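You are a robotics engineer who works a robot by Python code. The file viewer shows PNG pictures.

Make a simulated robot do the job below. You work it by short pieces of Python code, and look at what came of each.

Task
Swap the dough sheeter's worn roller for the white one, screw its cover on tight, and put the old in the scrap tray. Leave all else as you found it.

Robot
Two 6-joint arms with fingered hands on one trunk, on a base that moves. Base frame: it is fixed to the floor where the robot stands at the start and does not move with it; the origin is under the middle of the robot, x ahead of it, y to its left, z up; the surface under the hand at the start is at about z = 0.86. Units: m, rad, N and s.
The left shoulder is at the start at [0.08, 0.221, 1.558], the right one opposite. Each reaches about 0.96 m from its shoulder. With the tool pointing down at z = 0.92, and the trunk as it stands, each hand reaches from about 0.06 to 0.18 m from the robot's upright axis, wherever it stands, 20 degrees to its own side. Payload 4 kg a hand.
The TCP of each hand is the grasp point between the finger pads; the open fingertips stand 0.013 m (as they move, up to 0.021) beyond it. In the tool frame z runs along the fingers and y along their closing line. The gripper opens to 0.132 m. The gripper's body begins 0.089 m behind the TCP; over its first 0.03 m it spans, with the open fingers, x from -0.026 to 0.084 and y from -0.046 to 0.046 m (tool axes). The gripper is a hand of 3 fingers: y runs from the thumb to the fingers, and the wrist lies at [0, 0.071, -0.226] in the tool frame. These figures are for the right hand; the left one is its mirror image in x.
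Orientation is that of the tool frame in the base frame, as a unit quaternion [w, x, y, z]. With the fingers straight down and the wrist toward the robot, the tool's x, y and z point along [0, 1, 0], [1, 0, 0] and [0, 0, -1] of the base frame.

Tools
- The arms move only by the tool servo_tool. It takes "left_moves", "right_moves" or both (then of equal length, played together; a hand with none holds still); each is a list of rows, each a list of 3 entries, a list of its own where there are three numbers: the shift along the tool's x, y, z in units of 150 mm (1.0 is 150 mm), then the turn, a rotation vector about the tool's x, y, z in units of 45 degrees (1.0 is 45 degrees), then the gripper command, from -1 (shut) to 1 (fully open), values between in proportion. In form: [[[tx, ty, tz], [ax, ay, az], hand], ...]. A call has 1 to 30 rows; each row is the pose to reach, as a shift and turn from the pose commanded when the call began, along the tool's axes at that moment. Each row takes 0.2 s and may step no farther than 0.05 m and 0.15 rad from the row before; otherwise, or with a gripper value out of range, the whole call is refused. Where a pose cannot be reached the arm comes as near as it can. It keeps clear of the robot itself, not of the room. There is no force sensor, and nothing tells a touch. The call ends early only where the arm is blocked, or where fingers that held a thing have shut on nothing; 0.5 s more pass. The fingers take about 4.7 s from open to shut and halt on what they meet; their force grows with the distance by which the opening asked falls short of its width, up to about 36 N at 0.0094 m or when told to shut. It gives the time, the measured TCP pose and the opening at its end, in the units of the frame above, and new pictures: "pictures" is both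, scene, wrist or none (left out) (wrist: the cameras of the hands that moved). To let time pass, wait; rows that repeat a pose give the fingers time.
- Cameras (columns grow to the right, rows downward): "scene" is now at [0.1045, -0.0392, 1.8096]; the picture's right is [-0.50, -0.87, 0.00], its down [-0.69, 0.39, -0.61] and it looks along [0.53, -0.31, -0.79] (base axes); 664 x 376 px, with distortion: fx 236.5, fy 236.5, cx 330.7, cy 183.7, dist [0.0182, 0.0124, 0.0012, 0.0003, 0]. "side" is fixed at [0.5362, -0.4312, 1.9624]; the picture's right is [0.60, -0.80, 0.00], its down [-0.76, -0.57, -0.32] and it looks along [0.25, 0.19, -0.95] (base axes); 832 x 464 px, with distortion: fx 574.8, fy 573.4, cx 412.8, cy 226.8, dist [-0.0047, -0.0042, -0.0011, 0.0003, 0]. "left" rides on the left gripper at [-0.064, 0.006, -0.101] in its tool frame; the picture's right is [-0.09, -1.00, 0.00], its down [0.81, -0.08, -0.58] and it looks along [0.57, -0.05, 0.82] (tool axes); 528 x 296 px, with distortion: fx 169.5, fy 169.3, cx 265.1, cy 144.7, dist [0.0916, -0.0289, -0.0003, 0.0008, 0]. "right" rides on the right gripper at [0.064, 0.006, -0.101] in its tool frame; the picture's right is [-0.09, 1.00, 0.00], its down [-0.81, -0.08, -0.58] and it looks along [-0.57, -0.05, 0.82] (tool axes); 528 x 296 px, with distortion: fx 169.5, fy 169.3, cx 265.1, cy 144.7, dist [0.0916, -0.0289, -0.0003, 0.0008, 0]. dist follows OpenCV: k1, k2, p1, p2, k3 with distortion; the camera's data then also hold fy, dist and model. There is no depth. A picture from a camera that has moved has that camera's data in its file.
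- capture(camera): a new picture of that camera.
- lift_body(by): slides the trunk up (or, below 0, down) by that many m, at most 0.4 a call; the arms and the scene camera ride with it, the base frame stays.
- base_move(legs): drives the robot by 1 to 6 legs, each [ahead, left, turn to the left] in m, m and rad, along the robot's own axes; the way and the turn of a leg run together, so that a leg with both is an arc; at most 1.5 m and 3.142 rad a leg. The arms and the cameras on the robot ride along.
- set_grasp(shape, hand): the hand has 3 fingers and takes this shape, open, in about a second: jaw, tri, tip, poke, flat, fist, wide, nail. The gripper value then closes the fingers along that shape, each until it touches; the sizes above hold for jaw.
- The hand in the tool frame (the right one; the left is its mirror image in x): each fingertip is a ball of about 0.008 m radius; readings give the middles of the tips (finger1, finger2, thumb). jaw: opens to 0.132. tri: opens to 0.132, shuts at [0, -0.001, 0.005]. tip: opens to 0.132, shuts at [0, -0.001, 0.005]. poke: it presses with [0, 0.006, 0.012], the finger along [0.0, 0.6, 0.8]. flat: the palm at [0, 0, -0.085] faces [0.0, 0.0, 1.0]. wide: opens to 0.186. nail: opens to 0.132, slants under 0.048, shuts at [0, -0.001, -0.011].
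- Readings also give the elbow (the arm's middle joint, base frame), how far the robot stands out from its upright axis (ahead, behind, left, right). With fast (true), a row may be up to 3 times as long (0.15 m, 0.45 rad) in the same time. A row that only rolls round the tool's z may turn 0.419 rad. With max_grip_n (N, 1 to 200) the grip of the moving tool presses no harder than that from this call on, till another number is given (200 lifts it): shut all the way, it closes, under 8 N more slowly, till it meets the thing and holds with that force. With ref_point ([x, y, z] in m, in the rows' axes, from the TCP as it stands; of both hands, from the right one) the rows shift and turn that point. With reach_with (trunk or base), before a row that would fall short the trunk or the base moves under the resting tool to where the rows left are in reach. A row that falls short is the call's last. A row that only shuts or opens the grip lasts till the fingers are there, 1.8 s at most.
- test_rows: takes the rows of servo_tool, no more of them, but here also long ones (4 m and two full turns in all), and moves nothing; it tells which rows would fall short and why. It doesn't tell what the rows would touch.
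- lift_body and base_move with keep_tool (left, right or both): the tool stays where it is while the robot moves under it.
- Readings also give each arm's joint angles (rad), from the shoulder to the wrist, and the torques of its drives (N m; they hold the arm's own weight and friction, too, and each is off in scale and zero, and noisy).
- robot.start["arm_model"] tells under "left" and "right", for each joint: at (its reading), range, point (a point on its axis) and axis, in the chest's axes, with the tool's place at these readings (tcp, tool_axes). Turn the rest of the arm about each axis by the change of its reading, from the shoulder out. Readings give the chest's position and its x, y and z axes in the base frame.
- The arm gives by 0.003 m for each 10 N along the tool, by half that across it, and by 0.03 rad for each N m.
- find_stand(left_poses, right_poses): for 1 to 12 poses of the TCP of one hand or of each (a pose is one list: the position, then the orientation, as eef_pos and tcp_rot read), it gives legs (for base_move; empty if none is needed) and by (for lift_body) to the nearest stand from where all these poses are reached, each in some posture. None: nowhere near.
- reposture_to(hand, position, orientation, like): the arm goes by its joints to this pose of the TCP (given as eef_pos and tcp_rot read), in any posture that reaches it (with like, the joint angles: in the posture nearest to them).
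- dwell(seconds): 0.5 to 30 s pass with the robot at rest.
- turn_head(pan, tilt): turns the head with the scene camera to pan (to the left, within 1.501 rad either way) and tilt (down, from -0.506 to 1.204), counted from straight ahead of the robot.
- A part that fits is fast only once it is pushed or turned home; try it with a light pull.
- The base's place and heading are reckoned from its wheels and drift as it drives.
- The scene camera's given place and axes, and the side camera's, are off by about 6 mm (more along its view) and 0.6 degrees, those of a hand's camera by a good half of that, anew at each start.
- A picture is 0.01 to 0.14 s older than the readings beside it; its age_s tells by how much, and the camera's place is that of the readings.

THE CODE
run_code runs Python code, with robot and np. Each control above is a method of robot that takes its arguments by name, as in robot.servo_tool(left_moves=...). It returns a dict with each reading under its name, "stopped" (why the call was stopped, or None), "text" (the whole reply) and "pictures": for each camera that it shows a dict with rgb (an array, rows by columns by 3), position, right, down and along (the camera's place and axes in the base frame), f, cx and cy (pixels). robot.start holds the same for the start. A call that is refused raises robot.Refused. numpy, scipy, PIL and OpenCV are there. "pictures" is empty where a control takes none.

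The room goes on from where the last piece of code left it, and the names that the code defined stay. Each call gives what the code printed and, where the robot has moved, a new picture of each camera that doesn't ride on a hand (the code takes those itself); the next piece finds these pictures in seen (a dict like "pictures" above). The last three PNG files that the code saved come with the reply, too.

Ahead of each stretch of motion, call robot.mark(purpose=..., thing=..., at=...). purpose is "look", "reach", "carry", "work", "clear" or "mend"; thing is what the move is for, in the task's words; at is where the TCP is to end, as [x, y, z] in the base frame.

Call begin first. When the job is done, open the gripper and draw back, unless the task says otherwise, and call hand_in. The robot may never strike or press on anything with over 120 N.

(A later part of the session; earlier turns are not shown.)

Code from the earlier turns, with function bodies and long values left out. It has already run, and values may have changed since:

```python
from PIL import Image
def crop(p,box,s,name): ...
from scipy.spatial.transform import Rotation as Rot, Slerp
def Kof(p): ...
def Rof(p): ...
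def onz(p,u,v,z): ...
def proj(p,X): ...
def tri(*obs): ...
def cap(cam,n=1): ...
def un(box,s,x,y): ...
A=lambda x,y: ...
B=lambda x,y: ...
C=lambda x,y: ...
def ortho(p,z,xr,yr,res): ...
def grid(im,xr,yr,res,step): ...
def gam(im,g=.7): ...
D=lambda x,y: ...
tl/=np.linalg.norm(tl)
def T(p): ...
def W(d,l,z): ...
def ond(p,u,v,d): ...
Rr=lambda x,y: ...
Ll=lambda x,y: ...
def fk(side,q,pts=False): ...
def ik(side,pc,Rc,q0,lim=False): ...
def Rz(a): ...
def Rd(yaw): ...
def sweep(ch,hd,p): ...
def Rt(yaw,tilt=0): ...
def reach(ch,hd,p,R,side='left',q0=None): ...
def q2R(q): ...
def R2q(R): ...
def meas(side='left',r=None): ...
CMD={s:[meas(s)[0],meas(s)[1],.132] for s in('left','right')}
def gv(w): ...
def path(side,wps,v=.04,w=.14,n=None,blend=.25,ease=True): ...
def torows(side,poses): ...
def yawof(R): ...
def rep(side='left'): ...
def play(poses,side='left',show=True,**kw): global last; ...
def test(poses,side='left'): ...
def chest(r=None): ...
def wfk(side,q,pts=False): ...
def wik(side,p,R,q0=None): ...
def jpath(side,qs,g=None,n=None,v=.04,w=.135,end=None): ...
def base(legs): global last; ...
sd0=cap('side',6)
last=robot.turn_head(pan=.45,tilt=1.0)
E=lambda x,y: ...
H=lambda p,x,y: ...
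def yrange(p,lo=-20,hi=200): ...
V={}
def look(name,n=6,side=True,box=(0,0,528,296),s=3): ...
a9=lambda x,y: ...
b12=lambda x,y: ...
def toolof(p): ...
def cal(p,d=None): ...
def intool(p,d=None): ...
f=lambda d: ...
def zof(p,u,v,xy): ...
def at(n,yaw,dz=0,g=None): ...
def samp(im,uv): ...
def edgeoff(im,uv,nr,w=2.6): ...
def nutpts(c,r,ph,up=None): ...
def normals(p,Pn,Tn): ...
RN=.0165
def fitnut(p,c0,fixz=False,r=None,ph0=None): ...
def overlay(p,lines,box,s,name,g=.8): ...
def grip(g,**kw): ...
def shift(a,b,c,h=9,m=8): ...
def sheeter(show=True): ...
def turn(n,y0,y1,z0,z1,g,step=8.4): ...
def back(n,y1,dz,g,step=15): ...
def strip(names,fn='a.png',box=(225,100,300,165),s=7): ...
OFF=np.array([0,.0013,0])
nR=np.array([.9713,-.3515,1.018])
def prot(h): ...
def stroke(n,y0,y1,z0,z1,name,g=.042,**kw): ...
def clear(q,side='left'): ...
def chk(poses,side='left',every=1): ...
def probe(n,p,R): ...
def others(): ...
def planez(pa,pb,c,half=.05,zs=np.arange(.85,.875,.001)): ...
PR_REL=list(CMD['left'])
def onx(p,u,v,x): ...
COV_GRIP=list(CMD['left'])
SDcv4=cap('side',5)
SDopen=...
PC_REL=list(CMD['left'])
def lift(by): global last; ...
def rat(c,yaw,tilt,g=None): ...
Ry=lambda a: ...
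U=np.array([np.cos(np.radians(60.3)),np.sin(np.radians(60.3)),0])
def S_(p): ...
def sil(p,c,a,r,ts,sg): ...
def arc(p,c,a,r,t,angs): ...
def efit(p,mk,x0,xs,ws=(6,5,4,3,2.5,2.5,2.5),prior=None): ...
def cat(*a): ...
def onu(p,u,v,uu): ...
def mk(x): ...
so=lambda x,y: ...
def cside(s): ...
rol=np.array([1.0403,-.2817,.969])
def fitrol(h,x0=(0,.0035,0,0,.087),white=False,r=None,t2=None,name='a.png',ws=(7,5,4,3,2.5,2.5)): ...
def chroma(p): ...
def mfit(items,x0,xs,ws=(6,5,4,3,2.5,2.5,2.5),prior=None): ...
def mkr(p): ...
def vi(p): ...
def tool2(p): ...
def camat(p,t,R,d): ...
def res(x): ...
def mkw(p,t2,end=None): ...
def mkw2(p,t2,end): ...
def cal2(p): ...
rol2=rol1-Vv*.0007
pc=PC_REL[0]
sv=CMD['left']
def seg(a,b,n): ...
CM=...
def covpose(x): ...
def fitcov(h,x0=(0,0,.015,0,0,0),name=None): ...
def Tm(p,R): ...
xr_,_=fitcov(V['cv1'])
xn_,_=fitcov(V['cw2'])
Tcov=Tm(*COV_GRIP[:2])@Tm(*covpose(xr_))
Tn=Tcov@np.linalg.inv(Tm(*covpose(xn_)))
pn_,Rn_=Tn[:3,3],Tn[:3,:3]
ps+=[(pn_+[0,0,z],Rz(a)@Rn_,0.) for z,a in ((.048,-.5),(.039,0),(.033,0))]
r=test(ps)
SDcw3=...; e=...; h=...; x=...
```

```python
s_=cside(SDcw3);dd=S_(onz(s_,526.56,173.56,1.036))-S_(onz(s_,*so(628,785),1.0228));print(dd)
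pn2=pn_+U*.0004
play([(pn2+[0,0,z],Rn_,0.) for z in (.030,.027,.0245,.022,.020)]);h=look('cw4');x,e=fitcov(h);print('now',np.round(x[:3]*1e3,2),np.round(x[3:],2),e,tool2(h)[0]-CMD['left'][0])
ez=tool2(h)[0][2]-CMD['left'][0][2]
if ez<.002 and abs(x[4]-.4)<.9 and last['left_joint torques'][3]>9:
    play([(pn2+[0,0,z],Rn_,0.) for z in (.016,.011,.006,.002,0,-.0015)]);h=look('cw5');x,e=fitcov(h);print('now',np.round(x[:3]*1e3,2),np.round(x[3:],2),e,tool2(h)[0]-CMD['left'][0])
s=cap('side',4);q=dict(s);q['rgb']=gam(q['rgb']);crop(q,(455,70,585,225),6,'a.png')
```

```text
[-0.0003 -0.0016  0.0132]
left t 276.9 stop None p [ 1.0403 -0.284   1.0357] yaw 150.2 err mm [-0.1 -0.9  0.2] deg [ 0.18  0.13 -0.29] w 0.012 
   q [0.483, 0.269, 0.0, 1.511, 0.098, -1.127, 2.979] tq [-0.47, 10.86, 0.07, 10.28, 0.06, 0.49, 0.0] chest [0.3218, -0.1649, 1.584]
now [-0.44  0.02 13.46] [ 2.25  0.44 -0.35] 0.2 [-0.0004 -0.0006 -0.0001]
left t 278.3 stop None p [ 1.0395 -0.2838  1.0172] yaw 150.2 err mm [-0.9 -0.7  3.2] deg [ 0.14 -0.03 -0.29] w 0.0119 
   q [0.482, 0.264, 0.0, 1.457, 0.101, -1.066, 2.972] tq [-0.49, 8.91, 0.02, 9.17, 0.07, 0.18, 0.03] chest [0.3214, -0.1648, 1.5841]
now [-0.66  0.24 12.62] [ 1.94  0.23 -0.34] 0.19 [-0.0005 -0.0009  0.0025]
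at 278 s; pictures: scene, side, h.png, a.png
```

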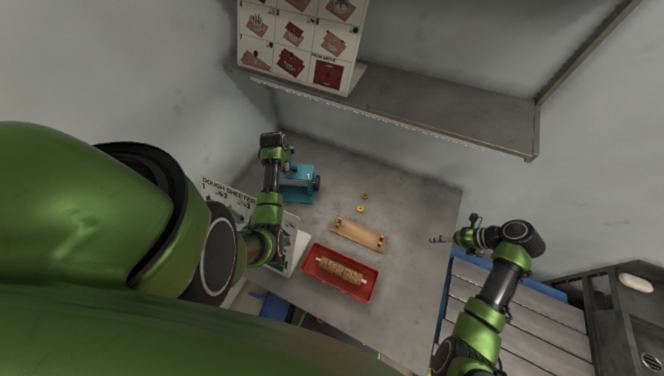

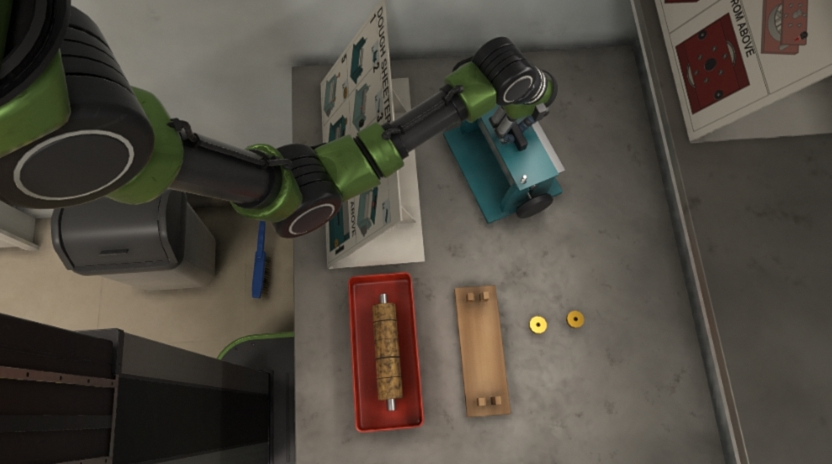

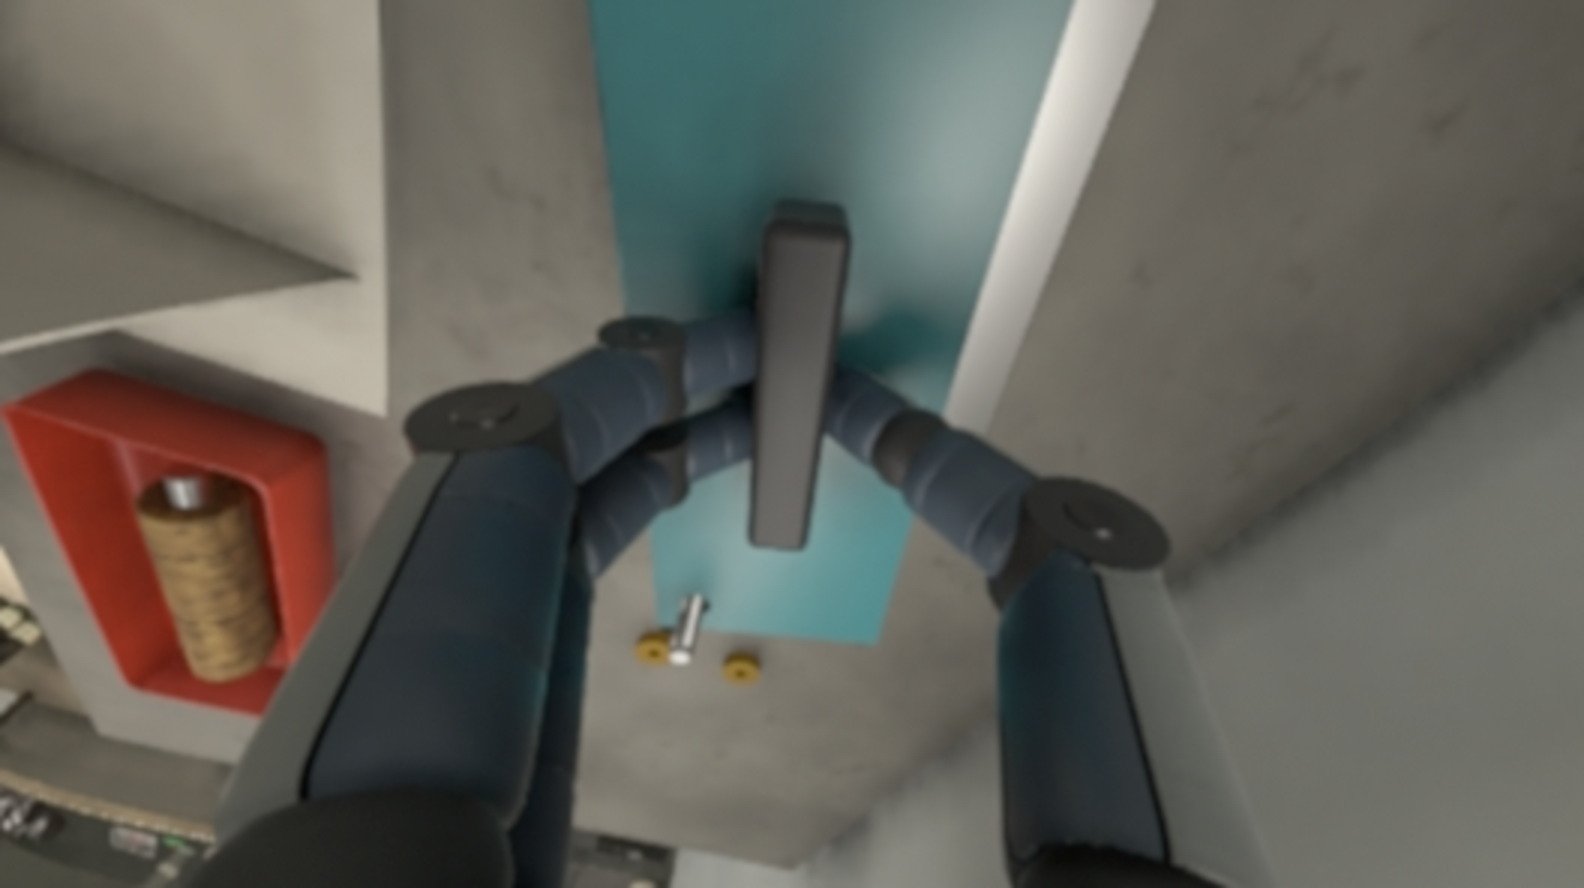

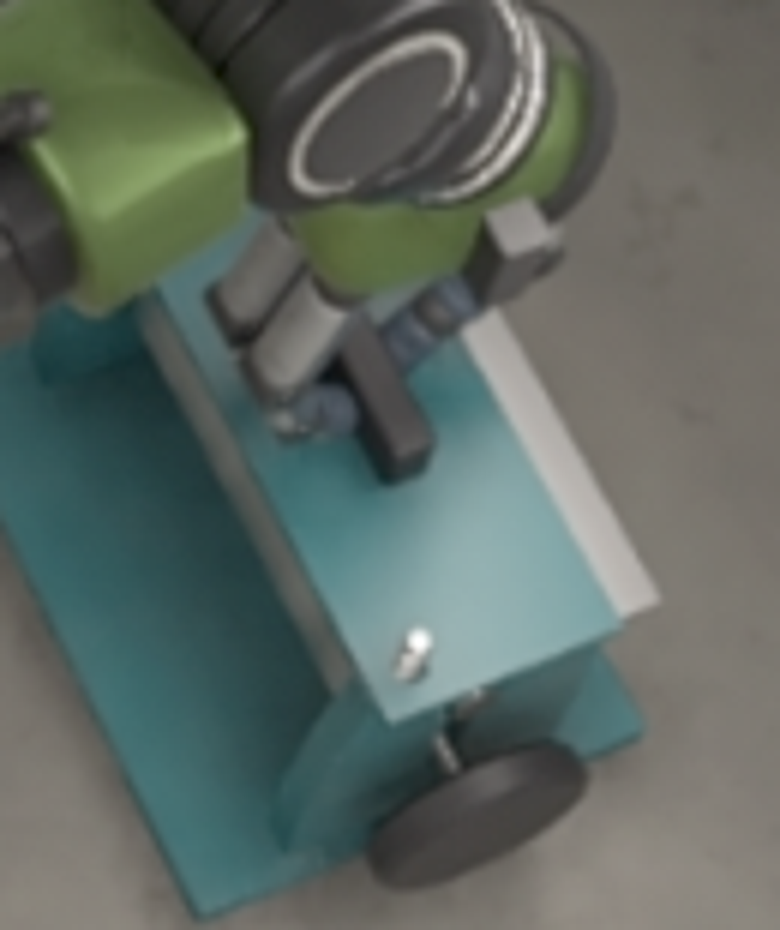

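```python
robot.mark(purpose='clear',thing='cover',at=list(map(float,pn2+[0,0,.04])))
play([(pn2,Rn_,.034)]);h=look('cw6',4);x,e=fitcov(h);M=Tm(*tool2(h))@Tm(*covpose(x));print('cover',np.round(S_(M[:3,3])*1e3,1),M[:3,2])
xR,_=fitnut(intool(V['pR3']),np.array([.003,.001,.001]));xL,_=fitnut(intool(V['pL3']),np.array([0,.001,0.]));print(xR,xL)
for k in ('Lc3','Lc8','Lc2','c2','c3'): print(k,fitnut(intool(V[k]),np.array([0,.001,0.])))
tR=PR_REL[0]+PR_REL[1]@np.r_[xR[0]-.001,xR[1],0];tR[2]=.8745
ps=[(pn2+[0,0,z],Rn_,.035) for z in (.008,.022)]
sv=CMD['left'];CMD['left']=list(ps[-1])
ps+=path('left',[(pn2+[0,0,.045]-U*.02,Rd(144),.038),(W(.452,.31,1.05),Rd(100),.044),at(tR,80,.075,.045),at(tR,77.3,.024,.045)],v=.04,w=.125,blend=.6);CMD['left']=sv
chk(ps+[at(tR,77.3,0,.045)],every=4);r=test(ps)
if 'every row' in r['text']:
    robot.mark(purpose='reach',thing='right cover nut',at=list(map(float,tR)))
    play(ps);h=look('nr0');print(fitnut(intool(h),np.array([0,.001,.024])));s=cap('side',4);q=dict(s);q['rgb']=gam(q['rgb']);crop(q,(435,65,575,235),6,'a.png')
```

```text
left t 279.1 stop None p [ 1.0395 -0.284   1.0172] yaw 150.2 err mm [-0.9 -0.9  1.7] deg [ 0.08  0.07 -0.29] w 0.022 
   q [0.482, 0.265, 0.0, 1.456, 0.101, -1.07, 2.974] tq [-0.5, 9.13, 0.29, 9.09, -0.03, 0.23, 0.05] chest [0.3213, -0.1648, 1.584]
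cover [  -1.5   -0.1 1003.8] [-0.0013 -0.0005 -1.    ]
[ 0.0039  0.0009  0.0018 22.3198] [-0.0007  0.0012  0.0006  8.3699]
Lc3 (array([ 0.001 ,  0.002 ,  0.0006, 15.9441]), np.float64(2.48))
Lc8 (array([ 0.0006,  0.0026,  0.0003, 16.7842]), np.float64(2.2))
Lc2 (array([ 0.0012,  0.002 ,  0.0004, 27.6795]), np.float64(2.82))
c2 (array([ 0.0022,  0.003 ,  0.0013, 12.0743]), np.float64(2.85))
c3 (array([ 0.0025,  0.0028,  0.0016, 12.0318]), np.float64(2.88))
0 tcp [0.434 0.592 1.023] q [ 0.48  0.28  1.45  0.1  -1.08  2.98] mg 0.02 clr [0.041 0.1   0.197] 
1 tcp [0.434 0.592 1.037] q [ 0.48  0.28  1.49  0.09 -1.12  2.99] mg 0.02 clr [0.047 0.093 0.197] 
4 tcp [0.443 0.514 1.058] q [ 0.36  0.21  1.64  0.21 -1.18  2.82] mg 0.18 clr [0.052 0.093 0.271] 
8 tcp [0.45  0.358 1.052] q [ 0.08  0.17  1.67  0.33 -1.23  2.64] mg 0.36 clr [0.05  0.089 0.423] 
12 tcp [0.458 0.259 0.955] q [-0.08  0.24  1.3   0.54 -1.07  2.21] mg 0.79 clr [0.04  0.122 0.454] 
15 tcp [0.459 0.252 0.874] q [-0.08  0.34  0.91  0.68 -0.88  1.94] mg 0.88 clr [0.03  0.185 0.458] 
min clear card,shelf,wall [0.03  0.087 0.197]
every row is in reach
left fingertips at the last pose, as now bent (base frame): [[0.817, -0.508, 0.893], [0.794, -0.502, 0.893], [0.796, -0.548, 0.896]]
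left t 283.2 stop None p [ 0.7999 -0.5285  0.8991] yaw 77.5 err mm [-1.3 -1.9  0.6] deg [0.   0.   0.18] w 0.0437 
   q [-0.086, 0.284, 0.0, 1.08, 0.634, -0.96, 2.028] tq [-0.18, 9.11, 0.13, 8.28, 0.44, 0.16, 0.0] chest [0.3211, -0.1647, 1.5842]
(array([0.0011, 0.0019, 0.0265, 0.0528]), np.float64(0.17))
at 283 s; pictures: scene, side, h.png, a.png
```

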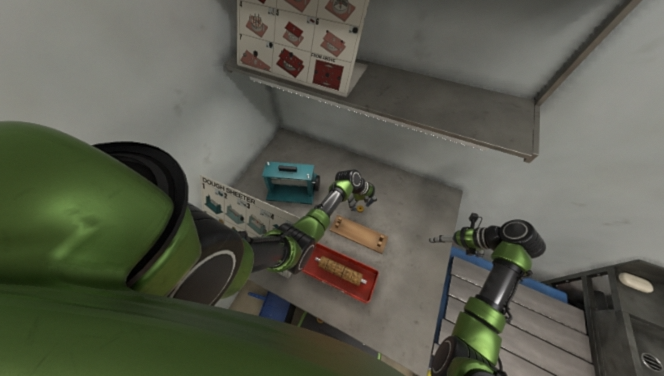

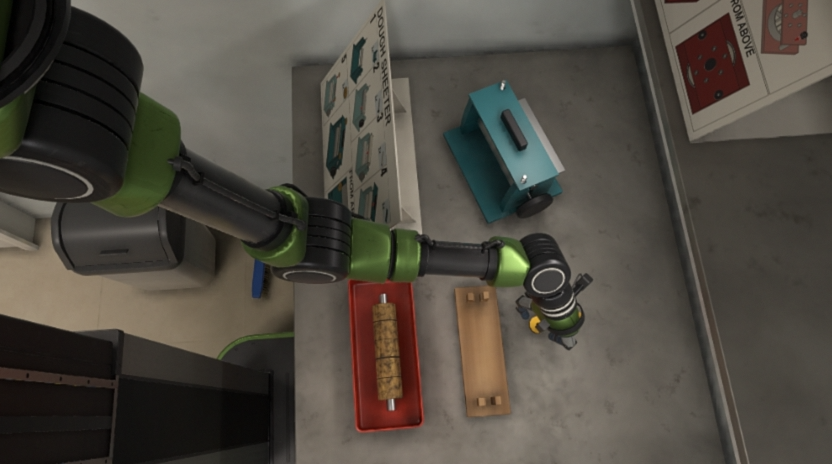

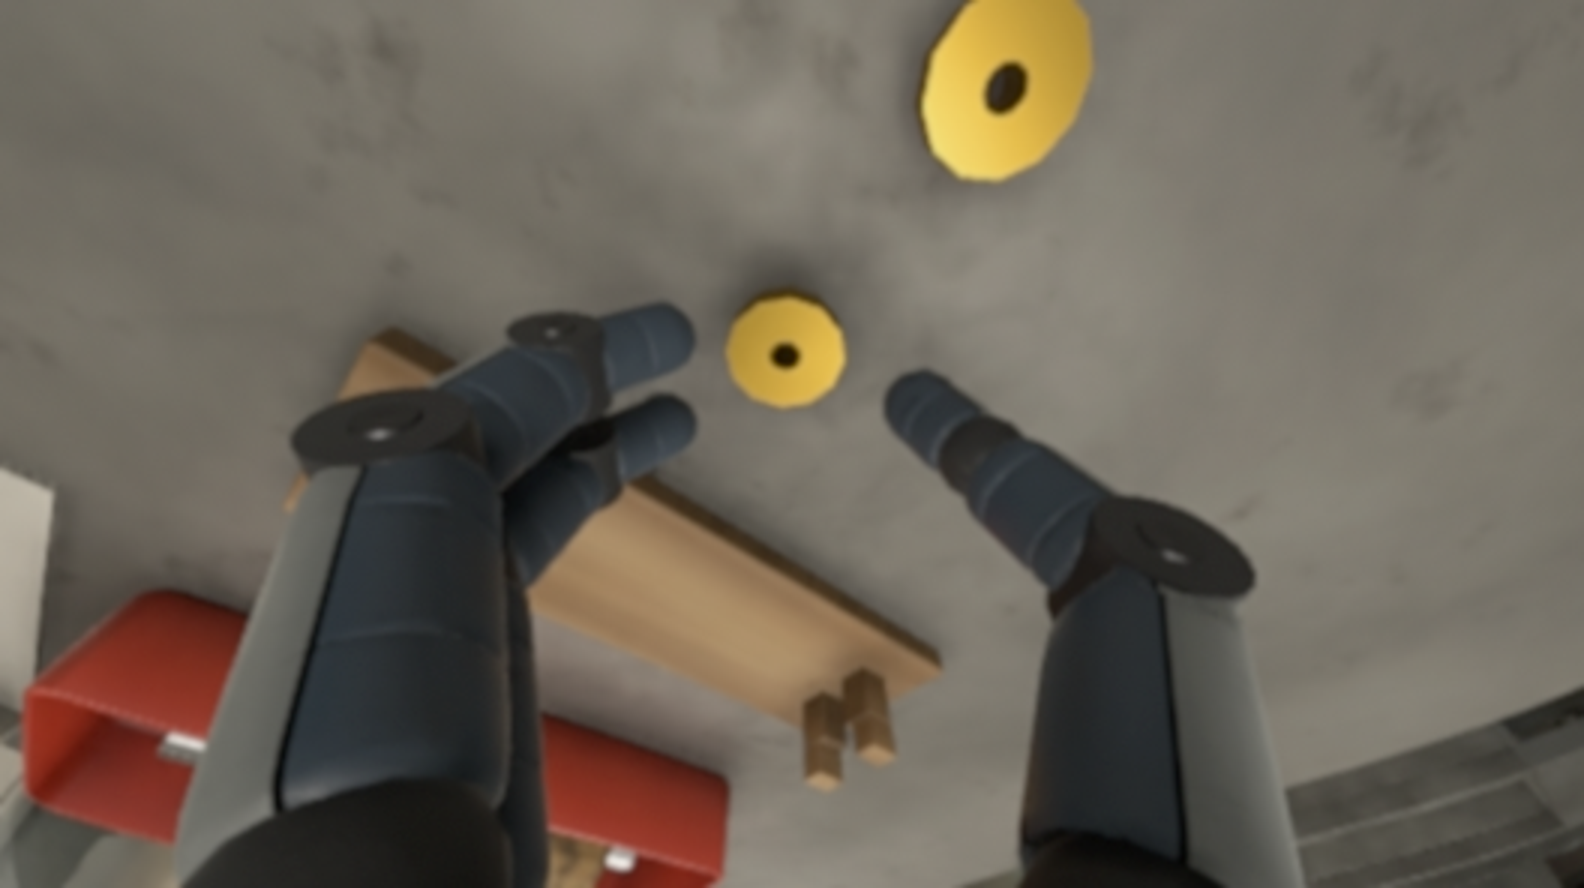

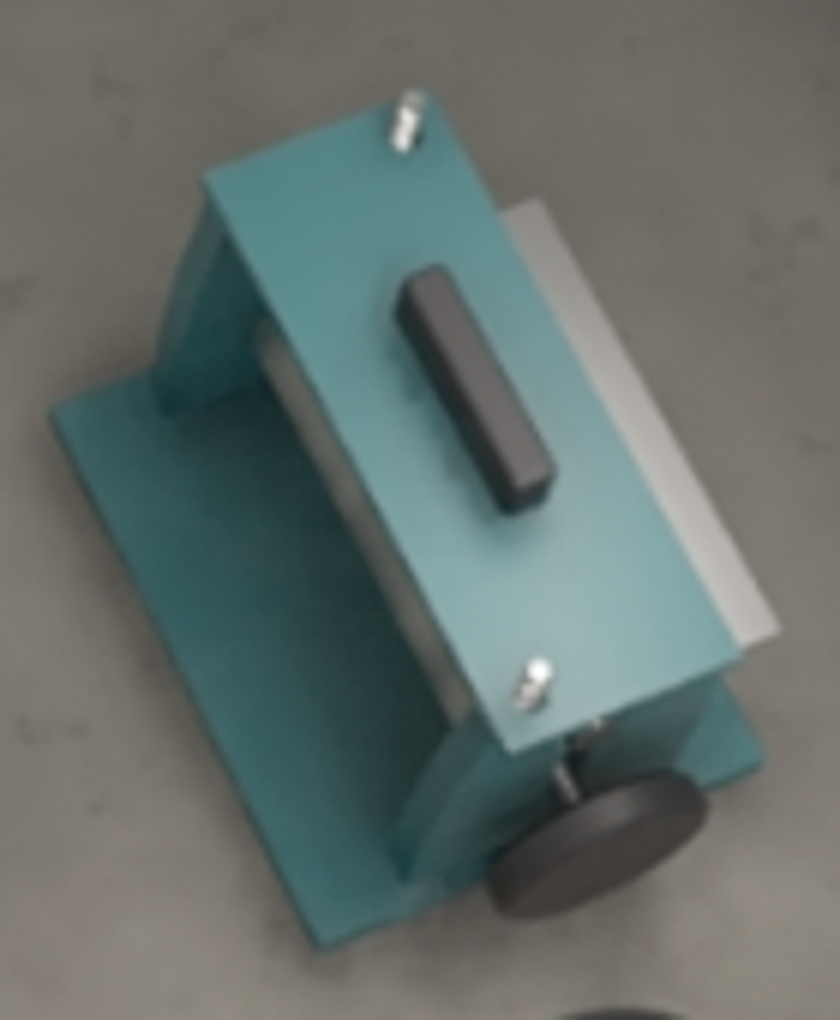

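```python
play([at(tR,77.3,z,.043) for z in (.018,.009,.003,0)],show=False);h=look('nr1',3);print(fitnut(intool(h),np.array([0,.001,.0])))
grip(0.,max_grip_n=16);h=look('nr2',3);print(fitnut(intool(h),np.array([0,.001,.0])),last['left_fingertips'])
robot.mark(purpose='carry',thing='right cover nut',at=list(map(float,nR)))
print(yrange(nR+[0,0,.003]),yrange(nR+[0,0,.025]))
ps=path('left',[at(tR,79,.07),(W(.452,.31,1.045),Rd(102)),at(nR-tl*.01,136,.04),at(nR,138,.029)],v=.036,w=.12,blend=.5)
chk(ps,every=3);r=test(ps)
if 'every row' in r['text'] and last['left_grip_width']>.02:
    play(ps);h=look('nr3',box=(150,70,380,200),s=7);print(fitnut(intool(h),np.array([0,.001,.0])),tool2(h)[0]-CMD['left'][0]);SDnr3=cap('side',6)
    q=dict(SDnr3);q['rgb']=gam(q['rgb']);crop(q,(495,145,565,205),12,'a.png')
```

```text
(array([0.0014, 0.0006, 0.0009, 0.0492]), np.float64(0.07))
left t 286.0 stop None p [ 0.8009 -0.5253  0.8752] yaw 77.5 err mm [-0.3  1.3  0.7] deg [0.   0.   0.18] w 0.0237 
   q [-0.082, 0.316, 0.0, 0.956, 0.677, -0.888, 1.955] tq [-0.34, 9.91, 0.19, 8.76, 0.4, 0.05, 0.04] chest [0.3212, -0.1647, 1.5842]
(array([ 0.0015,  0.0023,  0.0003, 27.4999]), np.float64(2.16)) [[-0.0116, 0.0195, 0.0051], [0.0121, 0.0192, 0.0045], [-0.0013, -0.0191, 0.0028]]
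(30, 140) (38, 138)
0 tcp [0.459 0.252 0.892] q [-0.08  0.31  1.01  0.65 -0.92  2.  ] mg 0.97 clr [0.032 0.171 0.457] 
3 tcp [0.456 0.277 0.988] q [-0.05  0.21  1.44  0.47 -1.12  2.37] mg 0.64 clr [0.043 0.105 0.45 ] 
6 tcp [0.45  0.346 1.048] q [ 0.05  0.16  1.67  0.3  -1.2   2.68] mg 0.32 clr [0.051 0.092 0.436] 
9 tcp [0.443 0.449 1.055] q [ 0.24  0.17  1.69  0.19 -1.18  2.86] mg 0.15 clr [0.05  0.096 0.336] 
11 tcp [0.441 0.495 1.047] q [ 0.32  0.18  1.64  0.14 -1.14  2.94] mg 0.07 clr [0.047 0.099 0.291] 
min clear card,shelf,wall [0.032 0.089 0.291]
every row is in reach
left fingertips at the last pose, as now bent (base frame): [[0.966, -0.331, 1.042], [0.95, -0.348, 1.043], [0.986, -0.365, 1.045]]
left t 289.0 stop None p [ 0.973  -0.3522  1.0472] yaw 138.1 err mm [0.7 0.2 0.2] deg [-0.2   0.16  0.05] w 0.0237 
   q [0.323, 0.171, 0.0, 1.663, 0.145, -1.148, 2.93] tq [-0.76, 9.09, 0.16, 9.22, -0.04, 0.29, 0.04] chest [0.3217, -0.1651, 1.5838]
(array([ 0.0017,  0.0022,  0.0005, 27.1758]), np.float64(2.4)) [ 0.0012 -0.0002  0.    ]
at 289 s; pictures: scene, side, h.png, a.png
```

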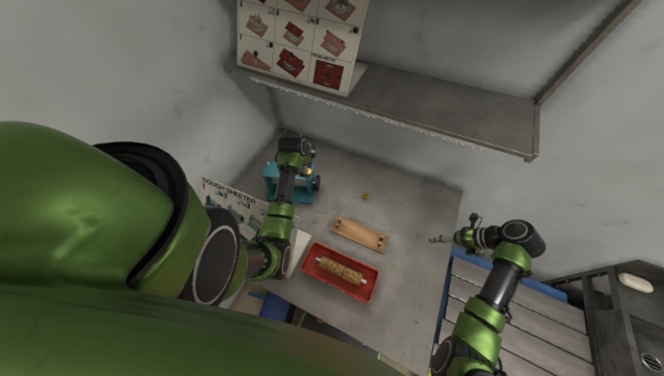

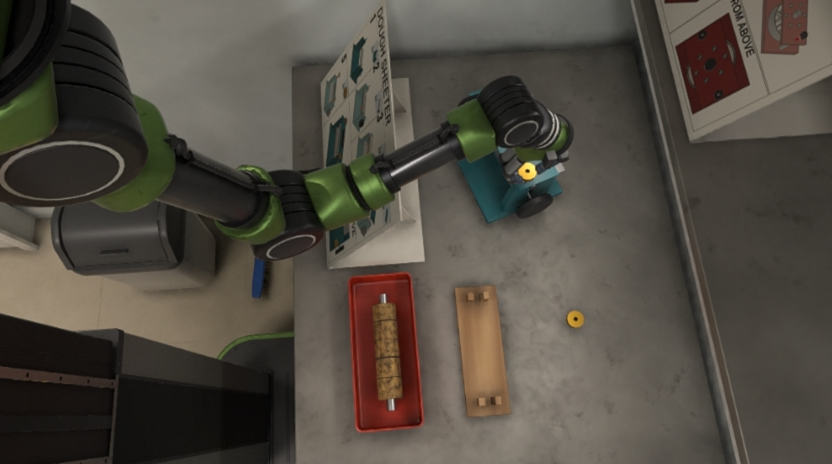

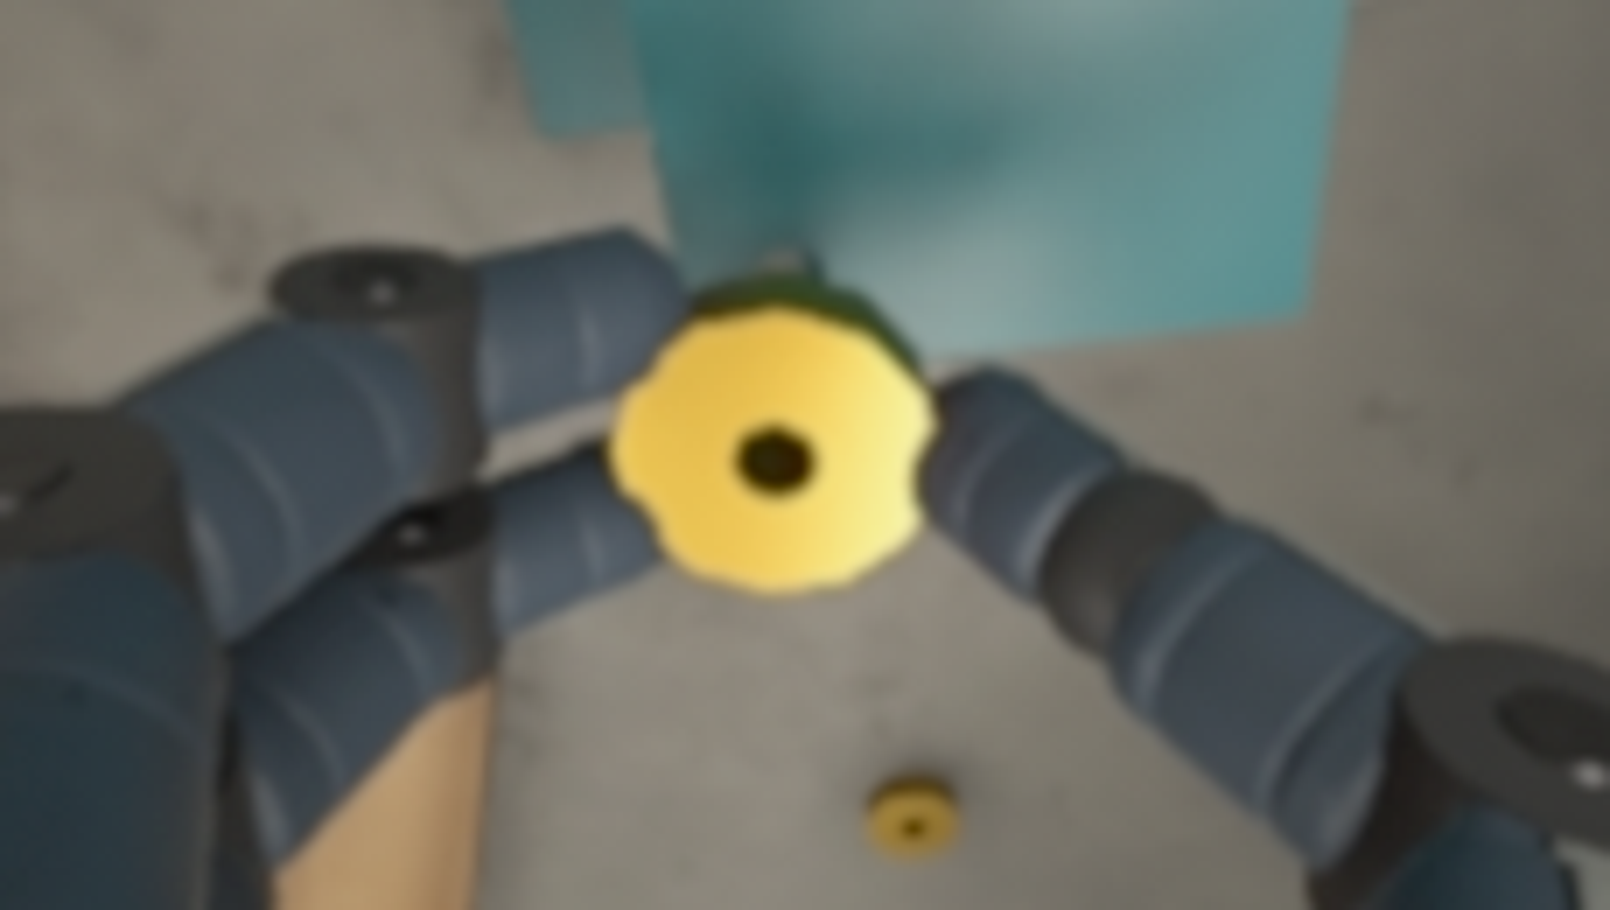

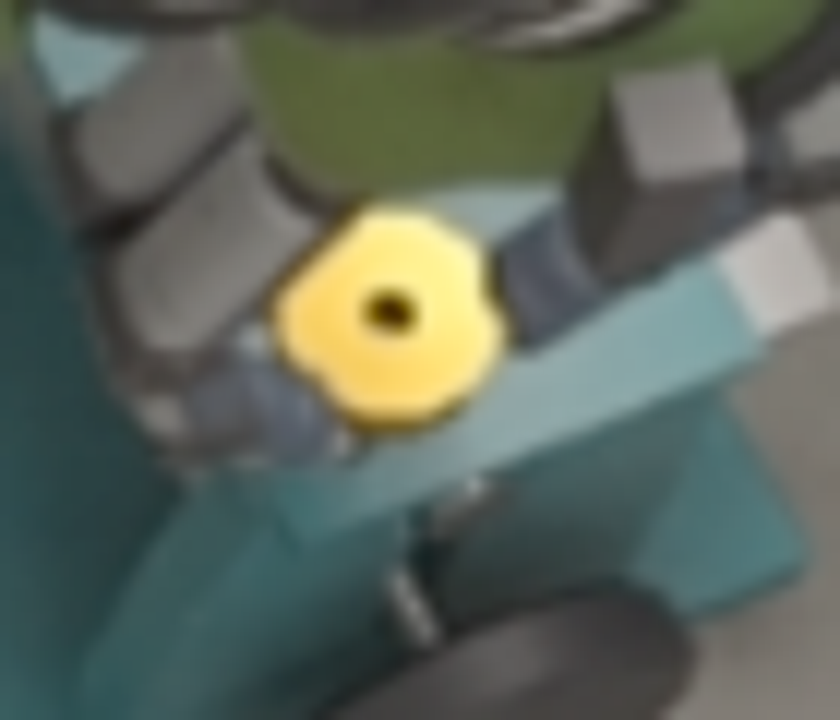

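```python
def centroid(p,c,r,dark=True):
    im=p['rgb'].astype(float).mean(2);c=np.array(c,float)
    for i in range(4):
        yy,xx=np.mgrid[:im.shape[0],:im.shape[1]];d=np.hypot(xx-c[0],yy-c[1]);m=d<r;bg=np.median(im[(d>=r-1)&(d<r+.5)])
        w=np.clip((bg-im)*(1 if dark else -1)-8,0,None)*m;c=np.array([(w*xx).sum(),(w*yy).sum()])/w.sum()
    return c
z7=lambda x,y:un((150,70),7,x,y)
hs=centroid(SDnr3,(527,170.6),4.5);hh=centroid(h,z7(776,462),9);print(hs,hh)
s_=cside(SDnr3)
xs0,_=fitnut(cside(sd0),np.r_[nR[:2],1.0172],fixz=True);print('nut on stud, side',xs0)
print('hole side - stud',(onz(s_,*hs,1.0467)[:2]-xs0[:2])*1e3, 'tool',Rd(138).T@np.r_[onz(s_,*hs,1.0467)[:2]-xs0[:2],0]*1e3)
it=intool(h);print('hole tool',onz(it,*hh,.0005),'stud foot',onz(it,*z7(786,250),.0437),'ref nR_up',onz(it,*z7(781,245),.0457))
for k in ('h5','c2','c3','c4','c5','c6','c7','c8','o1e'):
    x,_=fitnut(intool(V[k]),np.array([.001,.001,.0]));t,R=tool2(V[k]);print(k,t+R@x[:3])
t,R=tool2(h);print('now',t+R@np.array([.0017,.0022,.0005]))
def fitnut6(h):
    p=intool(h);x0,_=fitnut(p,np.array([.001,.001,0]))
    def mk(x):
        Pn,Tn,_=nutpts(np.zeros(3),RN,x[3]);an=np.degrees(np.arctan2(*nutpts(np.zeros(3),RN,x0[3])[0][:,1::-1].T))
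        m=np.ones(len(an),bool)
        for a0,w in ((55,22),(125,22),(-90,28)): m&=np.abs((an-a0+180)%360-180)>w
        R=Rot.from_rotvec(np.radians([x[4],x[5],0])).as_matrix();return Pn[m]@R.T+x[:3],Tn[m]@R.T
    return efit(p,mk,np.r_[x0,0,0],[1e-3]*3+[1]*3,ws=(3,2.5,2.5,2.5))
for k in ('c2','c3','nr1','nr2','nr3','nR_up'): print(k,fitnut6(V[k]))
```

```text
[526.967  170.6746] [260.1301 135.3828]
nut on stud, side [ 0.9705 -0.3517  0.0165  0.9674]
hole side - stud [0.288  0.3056] tool [-0.4198 -0.0096  0.    ]
hole tool [0.0015 0.0024 0.0005] stud foot [-0.0032  0.0022  0.0437] ref nR_up [-0.003   0.0028  0.0457]
h5 [ 0.9702 -0.3519  1.0161]
c2 [ 0.9702 -0.3514  1.0165]
c3 [ 0.9695 -0.3522  1.0176]
c4 [ 0.9704 -0.3517  1.0172]
c5 [ 0.97   -0.3521  1.0177]
c6 [ 0.9694 -0.3521  1.0188]
c7 [ 0.9691 -0.3523  1.0181]
c8 [ 0.9694 -0.352   1.0192]
o1e [ 0.9701 -0.3512  1.0171]
now [ 0.9707 -0.3524  1.0466]
c2 (array([ 0.0017,  0.0032,  0.0005, 12.9045, -0.1931, -0.0614]), 0.1)
c3 (array([ 0.0022,  0.0029,  0.0011, 12.5868, -0.4079,  0.4014]), 0.13)
nr1 (array([ 0.0014,  0.0006,  0.0009, -0.133 , -0.2041,  0.099 ]), 0.04)
nr2 (array([ 0.001 ,  0.0023, -0.0006, 27.624 ,  1.301 , -0.4556]), 0.04)
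nr3 (array([ 0.0017,  0.0023,  0.0007, 27.8737,  1.7656,  0.9808]), 0.08)
nR_up (array([ 0.004 ,  0.0013,  0.0017, 21.2672, -0.1591, -2.3595]), 0.23)
at 289 s; pictures: none, as the robot has not moved
```

```python
def att(n,yaw,dz,tx,ty=0,g=0.):
    R=Rd(yaw)@Rot.from_rotvec(np.radians([tx,ty,0])).as_matrix();return (n-R@OFF+[0,0,dz],R,g)
play([att(nR,138,z,-1.3,-.3) for z in (.026,.022,.019,.016,.014)]);h=look('nr4',3);ez=tool2(h)[0][2]-CMD['left'][0][2];print(ez,fitnut6(h))
if ez<.0018 and last['left_joint torques'][3]>8:
    play([att(nR,138,z,-1.3,-.3) for z in (.010,.006,.0035,.0018)]);h=look('nr5',4);print(tool2(h)[0]-CMD['left'][0],fitnut6(h),prot(h));strip(['nr4','nr5','c11'])
```

```text
left t 290.4 stop None p [ 0.9723 -0.3527  1.032 ] yaw 137.9 err mm [ 0.  -0.3  0. ] deg [ 0.17  0.05 -0.1 ] w 0.0237 
   q [0.312, 0.18, 0.0, 1.614, 0.126, -1.129, 2.932] tq [-0.43, 8.35, 0.17, 9.19, 0.12, 0.39, 0.02] chest [0.3219, -0.165, 1.5838]
0.00020970756651461642 (array([ 0.0016,  0.0022,  0.0005, 27.6984,  1.8656,  0.6089]), 0.08)
left t 291.4 stop None p [ 0.972  -0.3516  1.0207] yaw 137.9 err mm [-0.3  0.8  0.9] deg [ 0.17  0.05 -0.1 ] w 0.0237 
   q [0.312, 0.178, 0.0, 1.583, 0.129, -1.096, 2.927] tq [-0.82, 9.22, 0.25, 9.16, 0.25, 0.55, 0.03] chest [0.3216, -0.1647, 1.5839]
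[-0.0006  0.0001  0.001 ] (array([ 0.0013,  0.0022,  0.    , 27.1486,  1.2523,  1.0554]), 0.07) (array([ 1.2,  2.2, -0.2]), 0.11, 26.7)
at 291 s; pictures: scene, side, h.png, a.png
```

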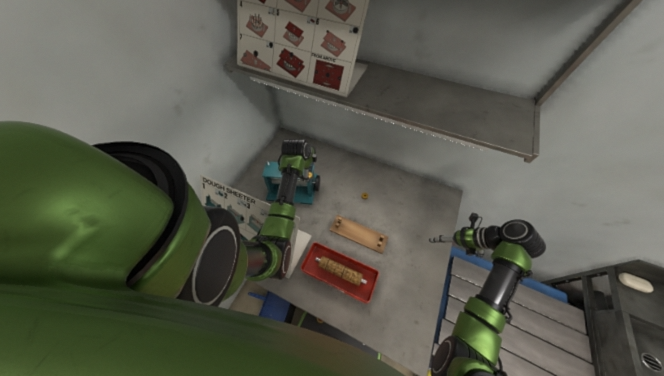

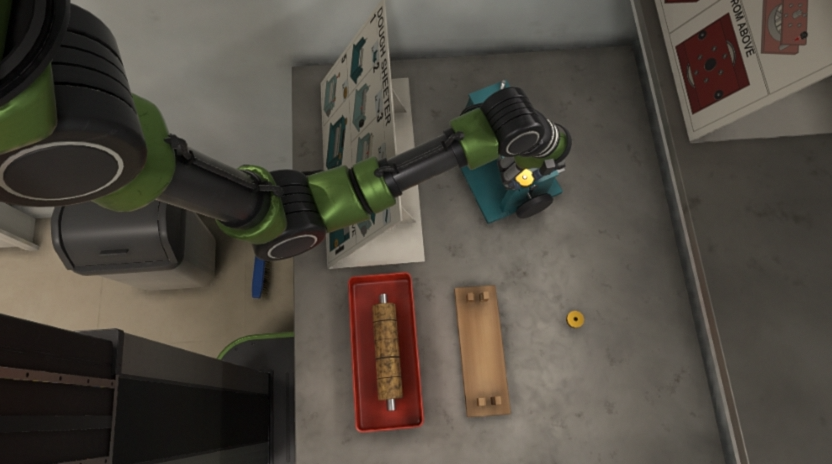

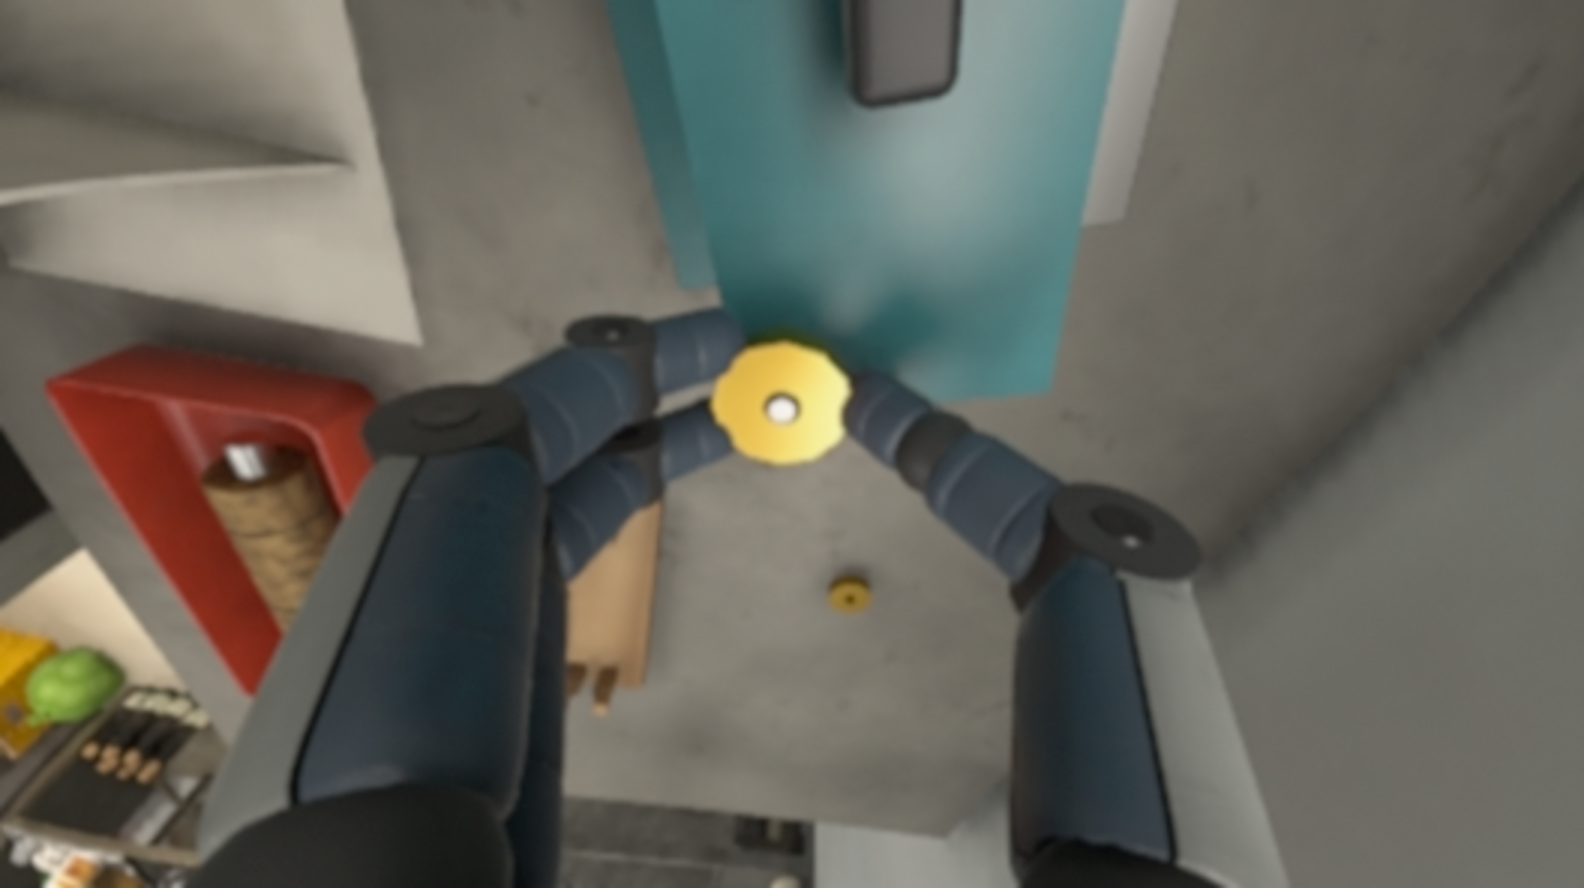

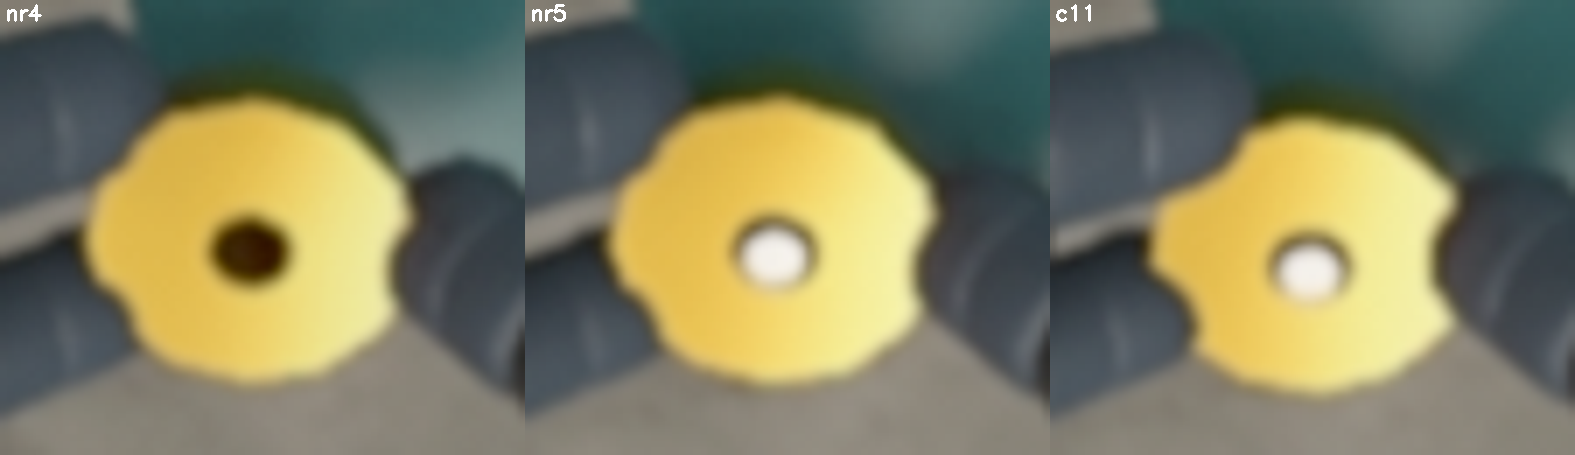

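```python
robot.mark(purpose='work',thing='right cover nut (screw tight)',at=list(map(float,nR)))
base_=turn(nR,138,32,.0018,.001,0.);n_=len(base_)
ps=[att(nR,yawof(R)%360,p[2]-nR[2],-1.3*max(0,1-(i+1)/6),-.3*max(0,1-(i+1)/6)) for i,(p,R,g) in enumerate(base_)]
chk(ps,every=20);r=test(ps)
if 'every row' in r['text']:
    play(ps);h=look('T1',4);print(prot(h))
    stroke(nR,139,32,.003,.0022,'T2');stroke(nR,139,32,.0026,.0018,'T3');sheeter();strip(['T1','T2','T3','nr5','T2o','T3o'])
```

```text
0 tcp [0.441 0.495 1.02 ] q [ 0.32  0.19  1.56  0.2  -1.1   2.82] mg 0.18 clr [0.036 0.106 0.29 ] 
13 tcp [0.44  0.494 1.019] q [ 0.4   0.47  1.14  0.63 -1.96  1.15] mg 0.05 clr [0.054 0.041 0.25 ] 
min clear card,shelf,wall [0.036 0.041 0.25 ]
every row is in reach
left fingertips at the last pose, as now bent (base frame): [[0.992, -0.352, 1.015], [0.98, -0.332, 1.015], [0.954, -0.362, 1.017]]
left t 294.7 stop None p [ 0.9694 -0.3521  1.0197] yaw 31.9 err mm [-0.8  0.1  0.7] deg [-0.41 -0.03 -0.05] w 0.0237 
   q [0.41, 0.452, 0.0, 1.182, 0.635, -1.969, 1.15] tq [-0.34, 12.62, 0.28, 8.79, 0.18, -0.03, -0.11] chest [0.3219, -0.1652, 1.5838]
(array([2.1, 1.3, 1.3]), 1.4, 26.9)
T2 open (array([1.2, 1.7, 1. ]), 0.81, 13.9) err [ 0.3  0.6 -0.8]
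left t 303.4 stop None p [ 0.969  -0.3509  1.0212] yaw 32.0 err mm [-1.2  1.3  1. ] deg [-0.4   0.22  0.  ] w 0.0247 
   q [0.41, 0.454, 0.0, 1.178, 0.637, -1.972, 1.155] tq [0.14, 12.95, 0.14, 8.9, -0.07, 0.14, -0.14] chest [0.3215, -0.1652, 1.5838]
T2 (array([1.3, 2.1, 2.4]), 1.88, 10.2) [[-0.0122, 0.02, 0.0048], [0.012, 0.019, 0.0046], [-0.0004, -0.0203, 0.0036]]
T3 open (array([0.4, 2.1, 1.2]), 1.29, 28.0) err [-1.4 -0.3  0.4]
left t 311.6 stop None p [ 0.968  -0.3514  1.0194] yaw 31.7 err mm [-2.2  0.8 -0.4] deg [-0.14  0.21 -0.31] w 0.0246 
   q [0.408, 0.456, 0.0, 1.176, 0.634, -1.972, 1.154] tq [-0.45, 12.16, 0.33, 8.78, 0.54, -0.02, -0.05] chest [0.3221, -0.1648, 1.5839]
T3 (array([1.5, 1.9, 2.3]), 2.24, 28.8) [[-0.0117, 0.0189, 0.0051], [0.012, 0.0201, 0.0048], [0.0002, -0.02, 0.0033]]
sheeter shift mm {'FR': (array([0.1, 0.4]), 0.98), 'BR': (array([0., 0.]), 1.0), 'FL': (array([-10.5, -17.4]), 0.58)}
at 312 s; pictures: scene, side, h.png, a.png
```

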